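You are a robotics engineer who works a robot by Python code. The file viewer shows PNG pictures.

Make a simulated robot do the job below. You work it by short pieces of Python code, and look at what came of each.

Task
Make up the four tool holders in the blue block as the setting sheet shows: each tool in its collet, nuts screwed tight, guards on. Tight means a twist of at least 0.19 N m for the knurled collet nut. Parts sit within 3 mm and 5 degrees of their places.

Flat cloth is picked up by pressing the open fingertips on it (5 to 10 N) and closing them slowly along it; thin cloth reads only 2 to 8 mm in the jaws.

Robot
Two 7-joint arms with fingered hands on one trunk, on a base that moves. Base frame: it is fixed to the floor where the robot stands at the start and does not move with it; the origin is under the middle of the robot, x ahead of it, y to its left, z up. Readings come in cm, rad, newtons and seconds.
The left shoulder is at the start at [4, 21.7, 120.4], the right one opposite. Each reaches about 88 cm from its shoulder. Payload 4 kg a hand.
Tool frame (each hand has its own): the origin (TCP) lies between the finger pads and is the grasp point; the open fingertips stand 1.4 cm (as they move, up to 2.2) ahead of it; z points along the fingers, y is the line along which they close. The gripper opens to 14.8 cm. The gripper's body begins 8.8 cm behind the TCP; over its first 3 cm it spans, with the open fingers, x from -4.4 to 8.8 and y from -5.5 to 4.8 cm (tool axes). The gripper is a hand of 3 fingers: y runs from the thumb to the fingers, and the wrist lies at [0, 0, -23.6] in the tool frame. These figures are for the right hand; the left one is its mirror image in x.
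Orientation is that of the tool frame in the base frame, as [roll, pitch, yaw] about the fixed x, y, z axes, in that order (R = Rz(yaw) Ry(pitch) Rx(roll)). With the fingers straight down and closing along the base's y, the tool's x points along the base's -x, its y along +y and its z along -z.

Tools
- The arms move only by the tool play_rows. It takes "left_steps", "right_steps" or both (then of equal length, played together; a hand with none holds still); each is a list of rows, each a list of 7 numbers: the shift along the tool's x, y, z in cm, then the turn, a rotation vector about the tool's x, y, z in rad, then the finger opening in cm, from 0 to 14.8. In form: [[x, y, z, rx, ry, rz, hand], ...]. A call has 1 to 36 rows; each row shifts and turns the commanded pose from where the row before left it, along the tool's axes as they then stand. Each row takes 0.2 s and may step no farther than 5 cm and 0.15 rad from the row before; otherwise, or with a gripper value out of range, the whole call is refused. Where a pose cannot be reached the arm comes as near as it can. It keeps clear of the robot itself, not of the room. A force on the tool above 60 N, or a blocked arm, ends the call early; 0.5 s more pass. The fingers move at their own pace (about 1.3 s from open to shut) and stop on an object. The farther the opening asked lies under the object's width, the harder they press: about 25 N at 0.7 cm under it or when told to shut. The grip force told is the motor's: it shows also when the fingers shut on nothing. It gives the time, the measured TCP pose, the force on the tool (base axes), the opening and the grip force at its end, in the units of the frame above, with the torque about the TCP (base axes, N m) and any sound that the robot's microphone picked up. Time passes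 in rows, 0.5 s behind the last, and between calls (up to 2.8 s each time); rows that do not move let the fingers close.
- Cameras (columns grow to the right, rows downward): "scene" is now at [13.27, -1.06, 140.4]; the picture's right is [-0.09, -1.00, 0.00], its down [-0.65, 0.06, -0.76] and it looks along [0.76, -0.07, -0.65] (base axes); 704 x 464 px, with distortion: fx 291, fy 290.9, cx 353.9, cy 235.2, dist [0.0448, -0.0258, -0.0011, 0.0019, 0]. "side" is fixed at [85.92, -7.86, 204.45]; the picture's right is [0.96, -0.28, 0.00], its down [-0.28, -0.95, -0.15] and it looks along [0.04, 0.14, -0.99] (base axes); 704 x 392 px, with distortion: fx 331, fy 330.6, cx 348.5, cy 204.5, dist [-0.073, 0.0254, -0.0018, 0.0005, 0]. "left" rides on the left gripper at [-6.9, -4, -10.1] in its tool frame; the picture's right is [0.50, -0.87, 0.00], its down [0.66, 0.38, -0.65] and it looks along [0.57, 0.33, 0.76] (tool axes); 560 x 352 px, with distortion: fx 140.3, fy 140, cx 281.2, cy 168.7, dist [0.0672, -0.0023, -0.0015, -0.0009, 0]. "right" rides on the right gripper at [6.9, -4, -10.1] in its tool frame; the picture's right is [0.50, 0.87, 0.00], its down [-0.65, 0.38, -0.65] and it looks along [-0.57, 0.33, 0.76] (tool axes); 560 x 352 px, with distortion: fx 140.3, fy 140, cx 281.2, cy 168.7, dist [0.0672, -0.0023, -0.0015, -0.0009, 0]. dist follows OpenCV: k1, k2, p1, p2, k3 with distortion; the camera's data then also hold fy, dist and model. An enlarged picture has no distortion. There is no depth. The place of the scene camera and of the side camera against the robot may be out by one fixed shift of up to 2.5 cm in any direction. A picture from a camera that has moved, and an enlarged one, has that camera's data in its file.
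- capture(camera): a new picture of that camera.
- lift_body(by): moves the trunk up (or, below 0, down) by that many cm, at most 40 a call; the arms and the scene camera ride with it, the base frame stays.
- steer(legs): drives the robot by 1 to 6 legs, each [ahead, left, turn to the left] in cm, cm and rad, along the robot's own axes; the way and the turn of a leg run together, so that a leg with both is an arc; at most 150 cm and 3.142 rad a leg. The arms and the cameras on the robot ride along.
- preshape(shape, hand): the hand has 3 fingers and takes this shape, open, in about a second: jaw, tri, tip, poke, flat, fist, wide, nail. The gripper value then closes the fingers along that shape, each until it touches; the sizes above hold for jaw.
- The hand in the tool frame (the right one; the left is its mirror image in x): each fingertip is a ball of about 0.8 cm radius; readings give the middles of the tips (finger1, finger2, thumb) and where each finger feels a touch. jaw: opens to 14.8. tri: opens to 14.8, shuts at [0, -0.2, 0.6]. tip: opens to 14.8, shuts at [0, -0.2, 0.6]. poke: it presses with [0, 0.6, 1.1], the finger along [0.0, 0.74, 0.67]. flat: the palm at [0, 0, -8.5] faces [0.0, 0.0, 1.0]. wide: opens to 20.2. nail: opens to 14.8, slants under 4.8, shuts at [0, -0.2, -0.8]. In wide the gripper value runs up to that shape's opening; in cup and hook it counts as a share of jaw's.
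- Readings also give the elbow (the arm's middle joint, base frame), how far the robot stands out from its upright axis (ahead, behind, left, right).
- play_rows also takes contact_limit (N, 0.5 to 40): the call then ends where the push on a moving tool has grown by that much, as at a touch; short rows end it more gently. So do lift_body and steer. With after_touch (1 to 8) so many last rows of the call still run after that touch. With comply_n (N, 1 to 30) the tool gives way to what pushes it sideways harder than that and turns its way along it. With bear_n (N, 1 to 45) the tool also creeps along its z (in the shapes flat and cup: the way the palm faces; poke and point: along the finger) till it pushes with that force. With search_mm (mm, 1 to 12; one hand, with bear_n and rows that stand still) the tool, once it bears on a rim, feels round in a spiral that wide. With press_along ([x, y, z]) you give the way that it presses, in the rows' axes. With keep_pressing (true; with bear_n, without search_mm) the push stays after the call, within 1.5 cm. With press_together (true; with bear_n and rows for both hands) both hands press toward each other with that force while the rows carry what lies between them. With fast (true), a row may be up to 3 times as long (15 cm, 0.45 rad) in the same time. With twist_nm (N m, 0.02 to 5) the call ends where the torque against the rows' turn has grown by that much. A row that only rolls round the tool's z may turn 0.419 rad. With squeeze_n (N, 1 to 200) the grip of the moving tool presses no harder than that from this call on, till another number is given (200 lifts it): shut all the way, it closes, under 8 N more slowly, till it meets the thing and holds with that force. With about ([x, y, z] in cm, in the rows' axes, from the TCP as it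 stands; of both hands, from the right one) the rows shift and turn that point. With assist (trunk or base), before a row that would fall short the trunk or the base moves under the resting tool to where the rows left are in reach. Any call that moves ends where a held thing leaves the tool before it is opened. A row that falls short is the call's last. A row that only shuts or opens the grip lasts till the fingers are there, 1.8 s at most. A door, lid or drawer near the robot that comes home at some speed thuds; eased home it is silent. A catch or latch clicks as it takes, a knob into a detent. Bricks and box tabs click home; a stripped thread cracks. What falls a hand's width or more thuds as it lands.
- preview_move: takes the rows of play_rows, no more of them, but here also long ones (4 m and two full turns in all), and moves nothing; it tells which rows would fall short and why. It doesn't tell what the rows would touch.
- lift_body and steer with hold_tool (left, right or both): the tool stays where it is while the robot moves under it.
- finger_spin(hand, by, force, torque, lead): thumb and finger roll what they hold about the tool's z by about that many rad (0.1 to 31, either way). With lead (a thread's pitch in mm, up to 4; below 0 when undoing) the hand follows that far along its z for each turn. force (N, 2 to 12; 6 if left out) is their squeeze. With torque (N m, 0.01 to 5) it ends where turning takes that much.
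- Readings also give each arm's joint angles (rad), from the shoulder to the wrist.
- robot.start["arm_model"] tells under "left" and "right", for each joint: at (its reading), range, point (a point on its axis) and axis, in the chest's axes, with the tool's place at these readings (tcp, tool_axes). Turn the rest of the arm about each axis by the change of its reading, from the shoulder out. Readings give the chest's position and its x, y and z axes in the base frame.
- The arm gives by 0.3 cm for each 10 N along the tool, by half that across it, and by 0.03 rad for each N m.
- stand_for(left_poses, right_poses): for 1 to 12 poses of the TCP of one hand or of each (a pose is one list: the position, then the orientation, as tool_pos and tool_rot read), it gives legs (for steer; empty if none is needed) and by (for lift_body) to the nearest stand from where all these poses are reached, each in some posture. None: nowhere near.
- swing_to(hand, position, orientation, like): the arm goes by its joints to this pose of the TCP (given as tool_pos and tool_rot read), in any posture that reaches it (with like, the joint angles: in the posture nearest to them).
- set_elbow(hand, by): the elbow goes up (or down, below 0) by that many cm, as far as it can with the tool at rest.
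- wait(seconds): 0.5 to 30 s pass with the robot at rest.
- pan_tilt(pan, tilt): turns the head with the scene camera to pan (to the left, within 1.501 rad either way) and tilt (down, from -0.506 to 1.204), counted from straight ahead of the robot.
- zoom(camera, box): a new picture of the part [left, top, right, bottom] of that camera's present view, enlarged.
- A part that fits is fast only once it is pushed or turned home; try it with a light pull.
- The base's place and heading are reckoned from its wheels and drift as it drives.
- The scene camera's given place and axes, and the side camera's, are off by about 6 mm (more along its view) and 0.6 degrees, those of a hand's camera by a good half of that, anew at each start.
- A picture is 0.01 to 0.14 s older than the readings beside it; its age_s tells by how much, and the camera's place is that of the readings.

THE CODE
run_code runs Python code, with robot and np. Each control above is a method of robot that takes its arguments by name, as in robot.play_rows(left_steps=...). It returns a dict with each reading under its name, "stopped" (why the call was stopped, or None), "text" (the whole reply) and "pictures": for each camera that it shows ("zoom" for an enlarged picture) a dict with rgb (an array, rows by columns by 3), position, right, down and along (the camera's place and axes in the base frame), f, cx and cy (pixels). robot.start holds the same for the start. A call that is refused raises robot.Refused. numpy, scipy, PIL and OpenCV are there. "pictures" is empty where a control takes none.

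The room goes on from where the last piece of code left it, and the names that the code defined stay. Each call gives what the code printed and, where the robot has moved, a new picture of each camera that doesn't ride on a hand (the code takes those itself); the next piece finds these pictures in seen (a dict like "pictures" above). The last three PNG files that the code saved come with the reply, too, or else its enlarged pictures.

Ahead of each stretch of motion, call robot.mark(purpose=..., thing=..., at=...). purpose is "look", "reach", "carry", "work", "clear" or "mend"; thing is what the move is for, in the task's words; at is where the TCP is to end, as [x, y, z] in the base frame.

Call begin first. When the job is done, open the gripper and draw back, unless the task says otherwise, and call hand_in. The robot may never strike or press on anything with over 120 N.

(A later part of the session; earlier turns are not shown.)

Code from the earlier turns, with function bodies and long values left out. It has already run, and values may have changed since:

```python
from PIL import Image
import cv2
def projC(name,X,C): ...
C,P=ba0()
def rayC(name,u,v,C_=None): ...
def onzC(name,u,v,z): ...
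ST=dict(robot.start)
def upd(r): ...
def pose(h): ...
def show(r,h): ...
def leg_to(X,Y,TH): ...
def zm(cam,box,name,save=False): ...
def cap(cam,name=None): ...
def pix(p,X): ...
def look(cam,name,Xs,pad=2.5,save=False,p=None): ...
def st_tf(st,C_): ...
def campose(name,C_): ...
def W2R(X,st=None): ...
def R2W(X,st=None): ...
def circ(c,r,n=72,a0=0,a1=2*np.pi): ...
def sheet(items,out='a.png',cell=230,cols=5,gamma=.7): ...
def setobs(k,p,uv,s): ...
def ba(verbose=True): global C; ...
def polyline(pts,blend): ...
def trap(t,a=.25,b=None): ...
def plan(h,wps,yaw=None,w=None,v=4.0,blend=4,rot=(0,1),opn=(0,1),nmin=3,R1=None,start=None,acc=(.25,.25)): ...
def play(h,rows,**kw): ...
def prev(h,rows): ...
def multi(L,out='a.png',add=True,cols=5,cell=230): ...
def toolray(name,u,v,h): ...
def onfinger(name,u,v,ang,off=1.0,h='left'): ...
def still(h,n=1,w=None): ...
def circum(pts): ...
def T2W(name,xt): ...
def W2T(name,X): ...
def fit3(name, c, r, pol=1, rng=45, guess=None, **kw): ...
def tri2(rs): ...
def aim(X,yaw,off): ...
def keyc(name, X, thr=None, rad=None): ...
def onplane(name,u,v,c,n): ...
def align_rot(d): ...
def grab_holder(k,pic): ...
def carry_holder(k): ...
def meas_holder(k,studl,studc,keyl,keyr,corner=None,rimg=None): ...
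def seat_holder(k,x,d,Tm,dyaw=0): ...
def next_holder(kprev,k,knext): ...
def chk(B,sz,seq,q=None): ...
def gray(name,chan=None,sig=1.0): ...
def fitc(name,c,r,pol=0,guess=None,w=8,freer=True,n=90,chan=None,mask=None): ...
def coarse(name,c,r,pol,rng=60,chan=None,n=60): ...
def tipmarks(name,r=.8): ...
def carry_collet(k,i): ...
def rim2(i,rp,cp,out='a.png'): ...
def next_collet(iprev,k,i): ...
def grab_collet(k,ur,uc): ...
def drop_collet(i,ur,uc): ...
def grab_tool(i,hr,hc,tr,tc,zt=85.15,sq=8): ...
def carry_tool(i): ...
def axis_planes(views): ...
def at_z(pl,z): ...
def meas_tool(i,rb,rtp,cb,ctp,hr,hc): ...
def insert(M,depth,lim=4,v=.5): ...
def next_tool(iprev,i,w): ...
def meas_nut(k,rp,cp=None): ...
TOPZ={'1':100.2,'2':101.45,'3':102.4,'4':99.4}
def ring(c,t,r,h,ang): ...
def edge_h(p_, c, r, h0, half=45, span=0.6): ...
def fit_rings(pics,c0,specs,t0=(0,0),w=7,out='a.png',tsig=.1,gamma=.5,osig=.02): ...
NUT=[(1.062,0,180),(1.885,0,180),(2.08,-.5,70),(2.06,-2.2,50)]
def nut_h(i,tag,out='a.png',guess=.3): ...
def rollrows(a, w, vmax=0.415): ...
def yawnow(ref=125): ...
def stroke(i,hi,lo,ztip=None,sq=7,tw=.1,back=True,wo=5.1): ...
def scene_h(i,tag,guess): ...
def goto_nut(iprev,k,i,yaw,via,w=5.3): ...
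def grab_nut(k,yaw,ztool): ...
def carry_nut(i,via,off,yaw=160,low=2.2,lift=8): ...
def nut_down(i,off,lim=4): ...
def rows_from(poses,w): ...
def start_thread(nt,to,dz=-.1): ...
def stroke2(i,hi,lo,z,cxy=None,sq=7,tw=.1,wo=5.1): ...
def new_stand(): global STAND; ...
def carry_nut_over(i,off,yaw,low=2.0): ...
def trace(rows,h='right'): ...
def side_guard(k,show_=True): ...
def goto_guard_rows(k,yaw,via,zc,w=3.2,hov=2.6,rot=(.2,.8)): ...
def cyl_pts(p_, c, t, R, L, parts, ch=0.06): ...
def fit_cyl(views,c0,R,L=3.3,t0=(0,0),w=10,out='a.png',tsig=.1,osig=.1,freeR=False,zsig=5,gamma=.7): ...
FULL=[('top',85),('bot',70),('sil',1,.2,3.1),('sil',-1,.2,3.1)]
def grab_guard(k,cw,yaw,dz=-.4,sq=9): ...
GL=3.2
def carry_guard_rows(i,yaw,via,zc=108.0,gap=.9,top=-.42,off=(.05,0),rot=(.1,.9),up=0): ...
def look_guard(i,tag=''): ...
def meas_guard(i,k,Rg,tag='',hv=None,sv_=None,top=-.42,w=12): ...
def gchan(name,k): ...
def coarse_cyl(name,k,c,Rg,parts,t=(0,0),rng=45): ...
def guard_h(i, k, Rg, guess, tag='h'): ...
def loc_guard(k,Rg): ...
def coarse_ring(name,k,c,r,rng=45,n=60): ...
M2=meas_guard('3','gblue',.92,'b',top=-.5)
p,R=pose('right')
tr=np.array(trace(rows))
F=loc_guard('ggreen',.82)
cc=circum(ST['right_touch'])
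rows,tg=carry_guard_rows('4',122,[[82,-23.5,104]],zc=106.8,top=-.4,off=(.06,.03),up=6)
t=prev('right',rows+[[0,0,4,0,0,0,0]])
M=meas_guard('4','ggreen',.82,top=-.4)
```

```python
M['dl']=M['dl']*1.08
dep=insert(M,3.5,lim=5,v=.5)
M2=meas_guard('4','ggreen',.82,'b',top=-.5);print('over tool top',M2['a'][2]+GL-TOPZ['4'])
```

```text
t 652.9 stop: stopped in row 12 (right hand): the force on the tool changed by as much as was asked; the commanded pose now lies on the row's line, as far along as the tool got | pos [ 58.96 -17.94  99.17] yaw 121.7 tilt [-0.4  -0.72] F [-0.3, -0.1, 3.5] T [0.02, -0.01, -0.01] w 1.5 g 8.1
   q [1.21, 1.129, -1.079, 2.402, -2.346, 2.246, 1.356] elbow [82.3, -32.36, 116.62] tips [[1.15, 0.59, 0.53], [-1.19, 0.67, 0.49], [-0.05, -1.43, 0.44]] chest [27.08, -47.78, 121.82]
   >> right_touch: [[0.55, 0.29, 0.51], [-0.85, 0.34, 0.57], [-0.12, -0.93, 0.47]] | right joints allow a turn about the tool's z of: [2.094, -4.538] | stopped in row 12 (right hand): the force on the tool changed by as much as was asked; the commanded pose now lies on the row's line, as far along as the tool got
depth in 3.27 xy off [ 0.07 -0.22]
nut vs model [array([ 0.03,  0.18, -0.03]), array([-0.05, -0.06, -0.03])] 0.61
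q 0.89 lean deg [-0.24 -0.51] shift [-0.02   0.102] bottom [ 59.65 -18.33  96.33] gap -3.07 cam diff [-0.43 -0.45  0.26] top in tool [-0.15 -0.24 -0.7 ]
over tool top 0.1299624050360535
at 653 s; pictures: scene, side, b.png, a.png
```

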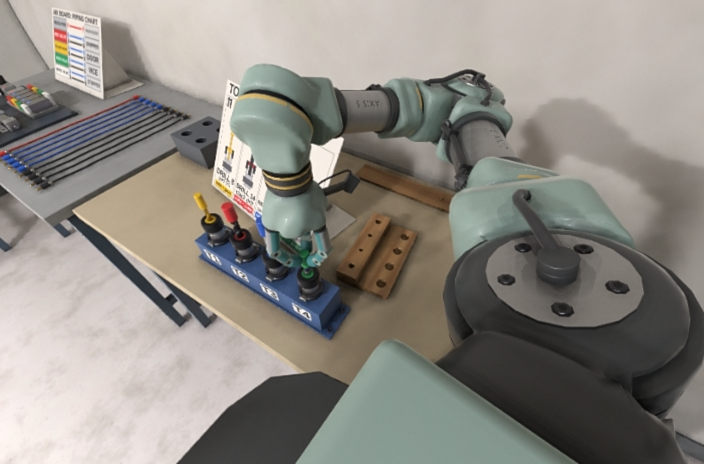

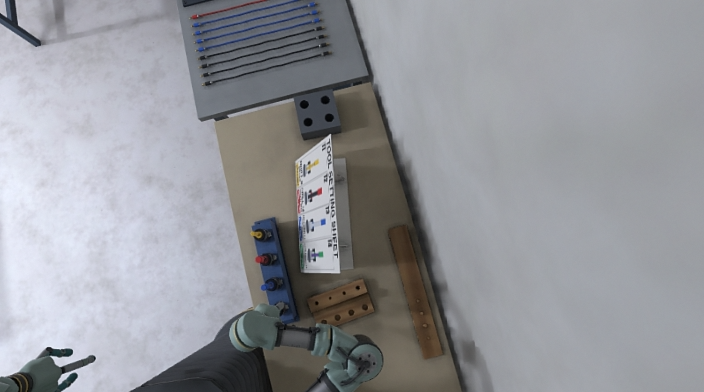

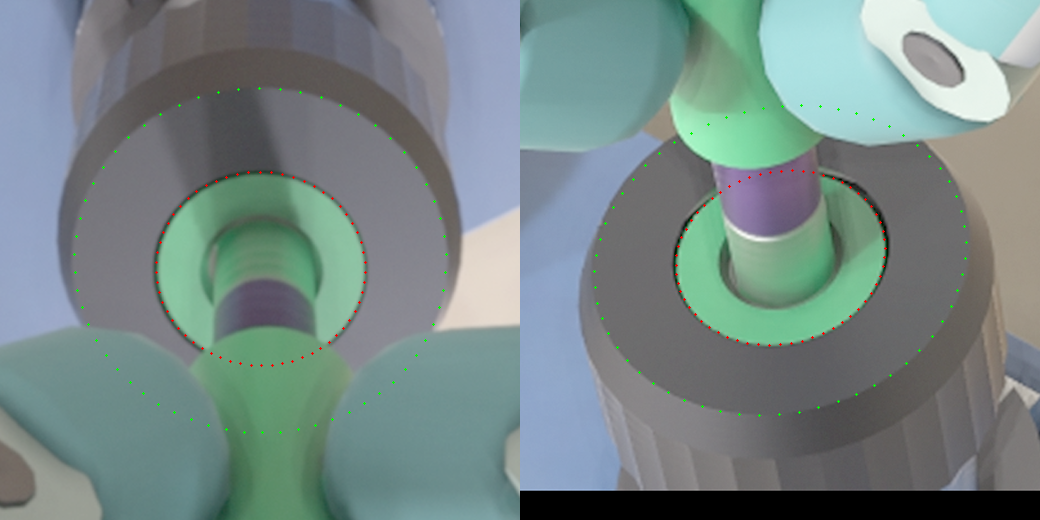

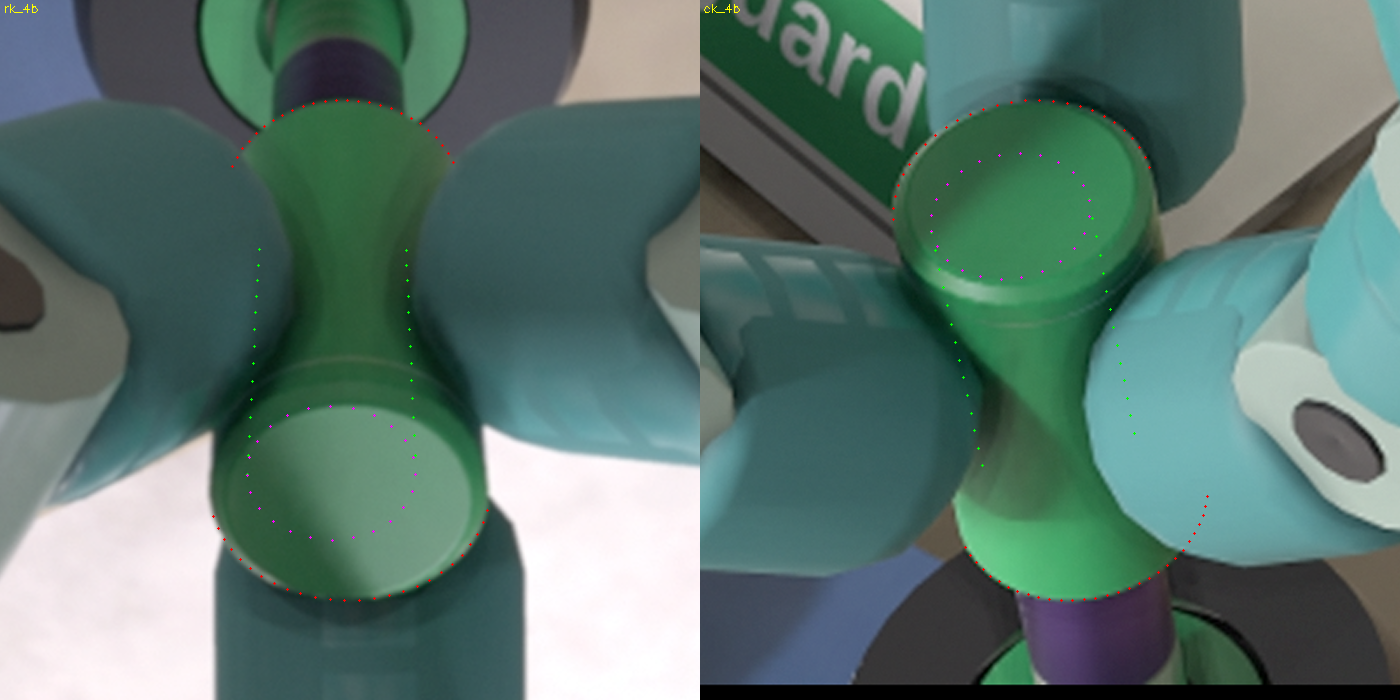

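```python
p,R=pose('right');robot.mark(purpose='clear',thing='green guard on T4',at=[80,-35,110])
play('right',still('right',1,3.4))
rows=plan('right',[[p[0],p[1],106.5],[70,-23,110],[80,-35,110]],yaw=90,w=8,opn=(.4,1),rot=(.3,1),v=4,blend=[2.5,8],acc=(.3,.35))
assert 'every row is in reach' in prev('right',rows)
play('right',rows)
look('scene','fin_all',[W2R(P['T1']),W2R(P['T4']),W2R(P['K1'])+[0,0,8],W2R(P['K4'])+[0,0,7],W2R(P['K3'])+[0,0,9]],3.5,True)
look('scene','fin_sheet',[W2R(P['sh_tl']),W2R(P['sh_tr']),W2R(P['sh_bl']),W2R([68.2,-8.7,80.3])],1.5,True)
it=[];RG={'1':.715,'2':1.02,'3':.92,'4':.82}
for i,k in zip('1234',['gyel','gred','gblue','ggreen']):
    K=W2R(P['K'+i]);tp=np.array([K[0],K[1],TOPZ[i]+.2]);n_='cf'+i;look('scene',n_,[tp,tp-[0,0,GL]],1.6);look('scene','cN'+i,[K],3.0)
    f=fit_rings(['cN'+i],coarse_ring('cN'+i,k,P['K'+i]-[0,0,.03],1.04),NUT[:2],w=6,out=None,tsig=.002);kc=onzC('cN'+i,*projC('cN'+i,f[0][0],C),P['K'+i][2]-.03)
    c=coarse_cyl(n_,k,np.array([kc[0],kc[1],tp[2]]),RG[i],FULL);F=fit_cyl({n_:FULL},c,RG[i],L=3.24,w=7,out=None,tsig=.1)
    x,e=tri2([rayC(n_,*projC(n_,F['c'][0],C)),(kc,np.array([0,0,1.]))])
    o,_=campose(n_,C);v=(kc-o)[:2];v/=np.linalg.norm(v)
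    print('T'+i,'guard top over block',round(x[2]-87.5,2),'over tool top',round(x[2]-TOPZ[i],2),'off axis',round(2*e[0],2),'side lean deg',round(np.degrees(F['t']@[-v[1],v[0]]),2),'q',round(F['q'],2),'nut vs model',np.round(kc-P['K'+i],2)[:2])
    it.append((n_,'T'+i,[projC(n_,a,C) for a,_ in cyl_pts(n_,F['c'][0],F['t'],RG[i],3.24,FULL)]))
sheet(it,'a.png',cell=300)
```

```text
t 654.1 stop: None | pos [ 58.94 -17.97  99.13] yaw 121.7 tilt [-0.44 -0.88] F [0.5, -0.4, -0.6] T [0.02, -0.04, 0.01] w 3.44 g 0.2
   q [1.21, 1.129, -1.079, 2.403, -2.347, 2.244, 1.356] elbow [82.3, -32.36, 116.62] tips [[2.11, 1.14, 0.58], [-2.14, 1.25, 0.49], [0.01, -2.51, 0.62]] chest [27.08, -47.79, 121.82]
   >> right joints allow a turn about the tool's z of: [2.094, -4.538]
preview(13 rows): every row is in reach
right fingertips at the last pose, as now bent (base frame): [[78.7, -37.1, 109.4], [78.7, -32.9, 109.5], [82.4, -35.0, 109.4]]
t 657.2 stop: None | pos [ 79.9  -34.99 109.96] yaw 90.4 tilt [-0.03  0.4 ] F [0.5, 0.9, -0.1] T [0.01, 0.01, -0.03] w 7.97 g 0.1
   q [1.515, 1.983, -1.087, 2.225, -2.203, 2.416, 0.843] elbow [82.17, -61.5, 124.16] tips [[4.05, 2.38, 0.64], [-4.09, 2.37, 0.52], [0.02, -4.83, 0.6]] chest [27.15, -47.93, 121.8]
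   >> right joints allow a turn about the tool's z of: [2.443, -4.014]
T1 guard top over block 12.95 over tool top 0.25 off axis 0.05 side lean deg -0.01 q 0.95 nut vs model [-0.12 -0.05]
T2 guard top over block 14.26 over tool top 0.31 off axis 0.01 side lean deg -0.13 q 0.89 nut vs model [ 0.04 -0.1 ]
T3 guard top over block 15.16 over tool top 0.26 off axis 0.02 side lean deg -0.05 q 0.96 nut vs model [-0.01 -0.11]
T4 guard top over block 12.06 over tool top 0.16 off axis 0.05 side lean deg 0.16 q 0.93 nut vs model [-0.01 -0.05]
at 657 s; pictures: scene, side, fin_all.png, fin_sheet.png, a.png
```

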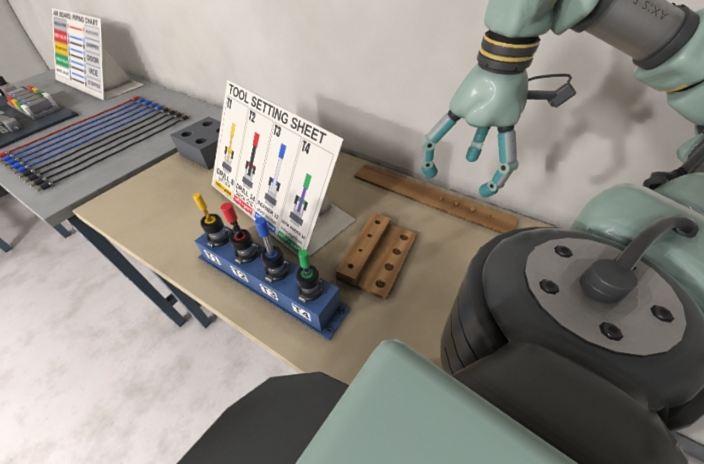

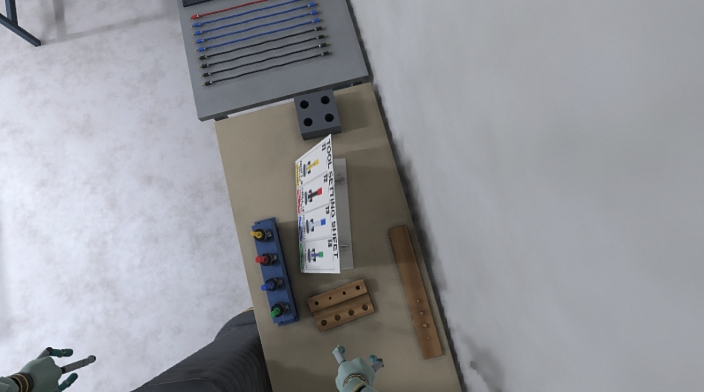

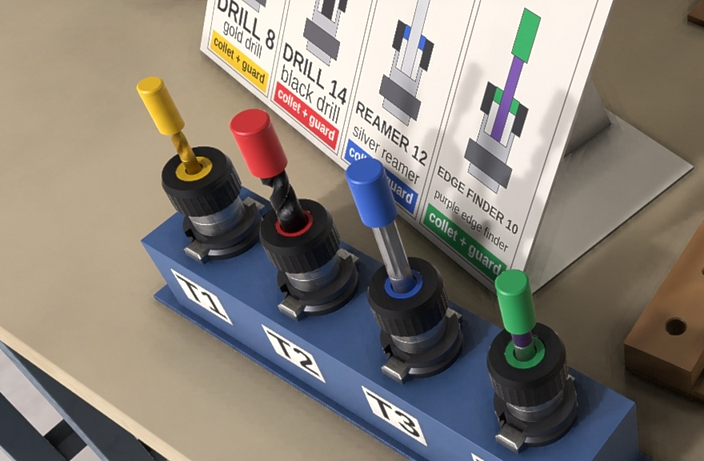

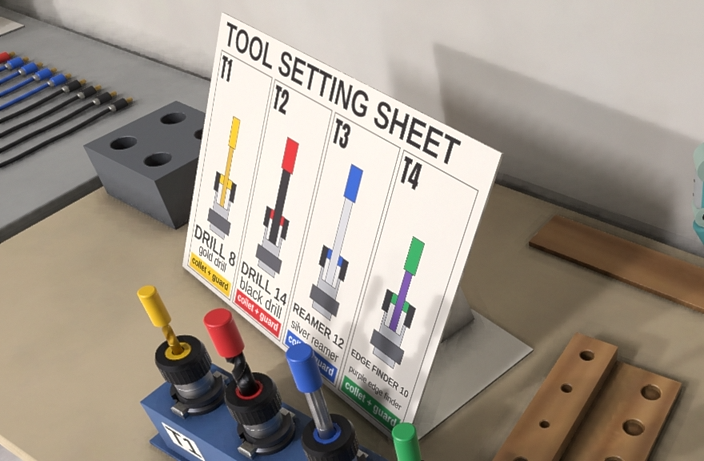

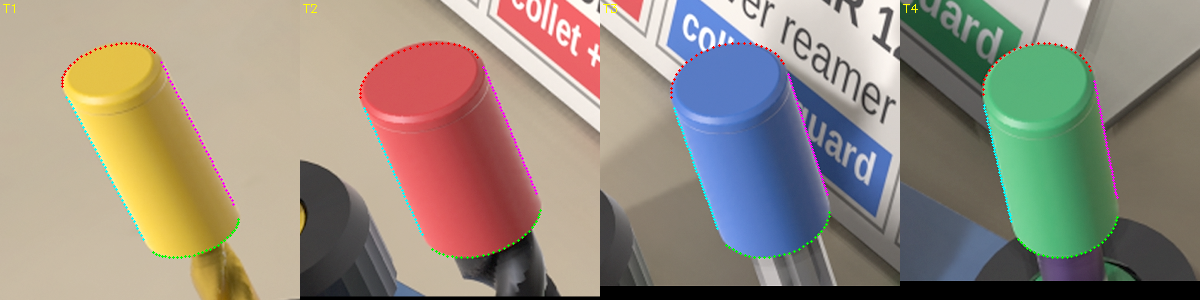

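```python
a=np.asarray(robot.start['pictures']['side']['rgb']);b=np.asarray(cap('side')['rgb'])
sl=(slice(0,392),slice(150,480));A=a[sl];B=b[sl]
D=np.clip(np.abs(A.astype(float)-B.astype(float))*3,0,255).astype(np.uint8)
Image.fromarray(cv2.resize(np.concatenate([A,B,D],1),None,fx=1.5,fy=1.5,interpolation=cv2.INTER_CUBIC)).save('a.png')
print(ST['left_width'],ST['right_width'],ST['left_tool_pos'],ST['right_tool_pos'])
```

```text
5.62 7.97 [6.09, -16.2, 111.36] [79.9, -34.99, 109.96]
at 657 s; pictures: a.png
```

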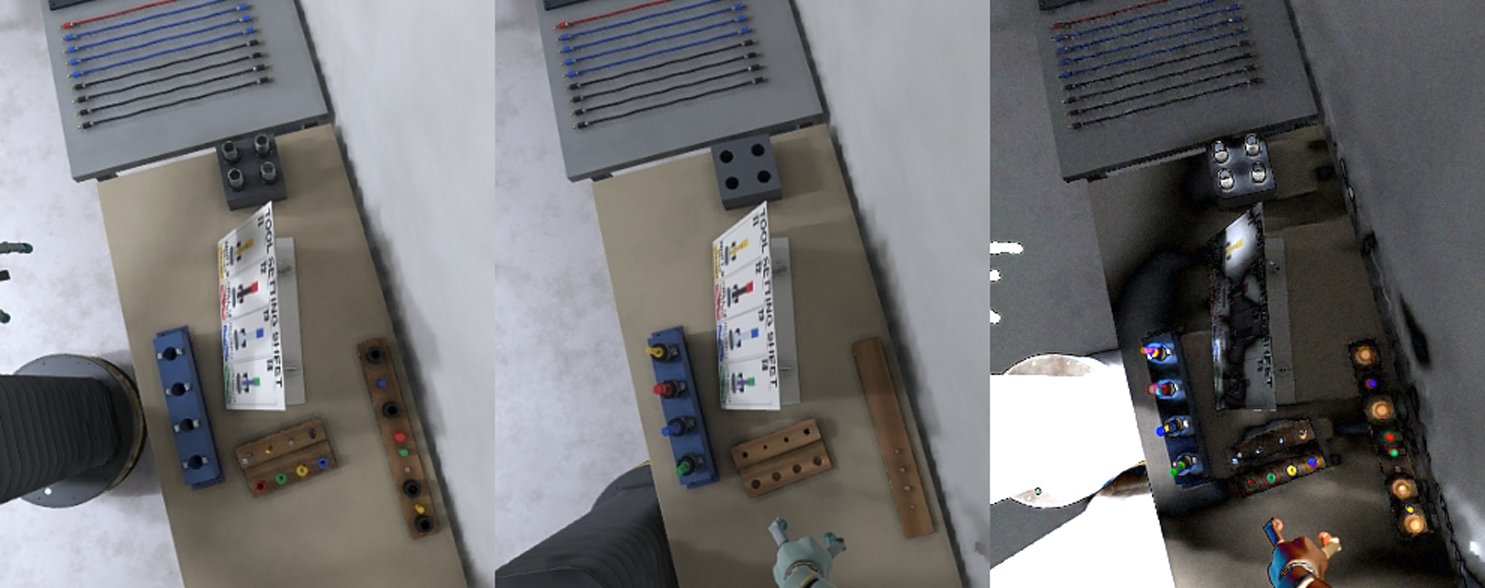

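Request:
hand_in()

```text
Handed in.
```

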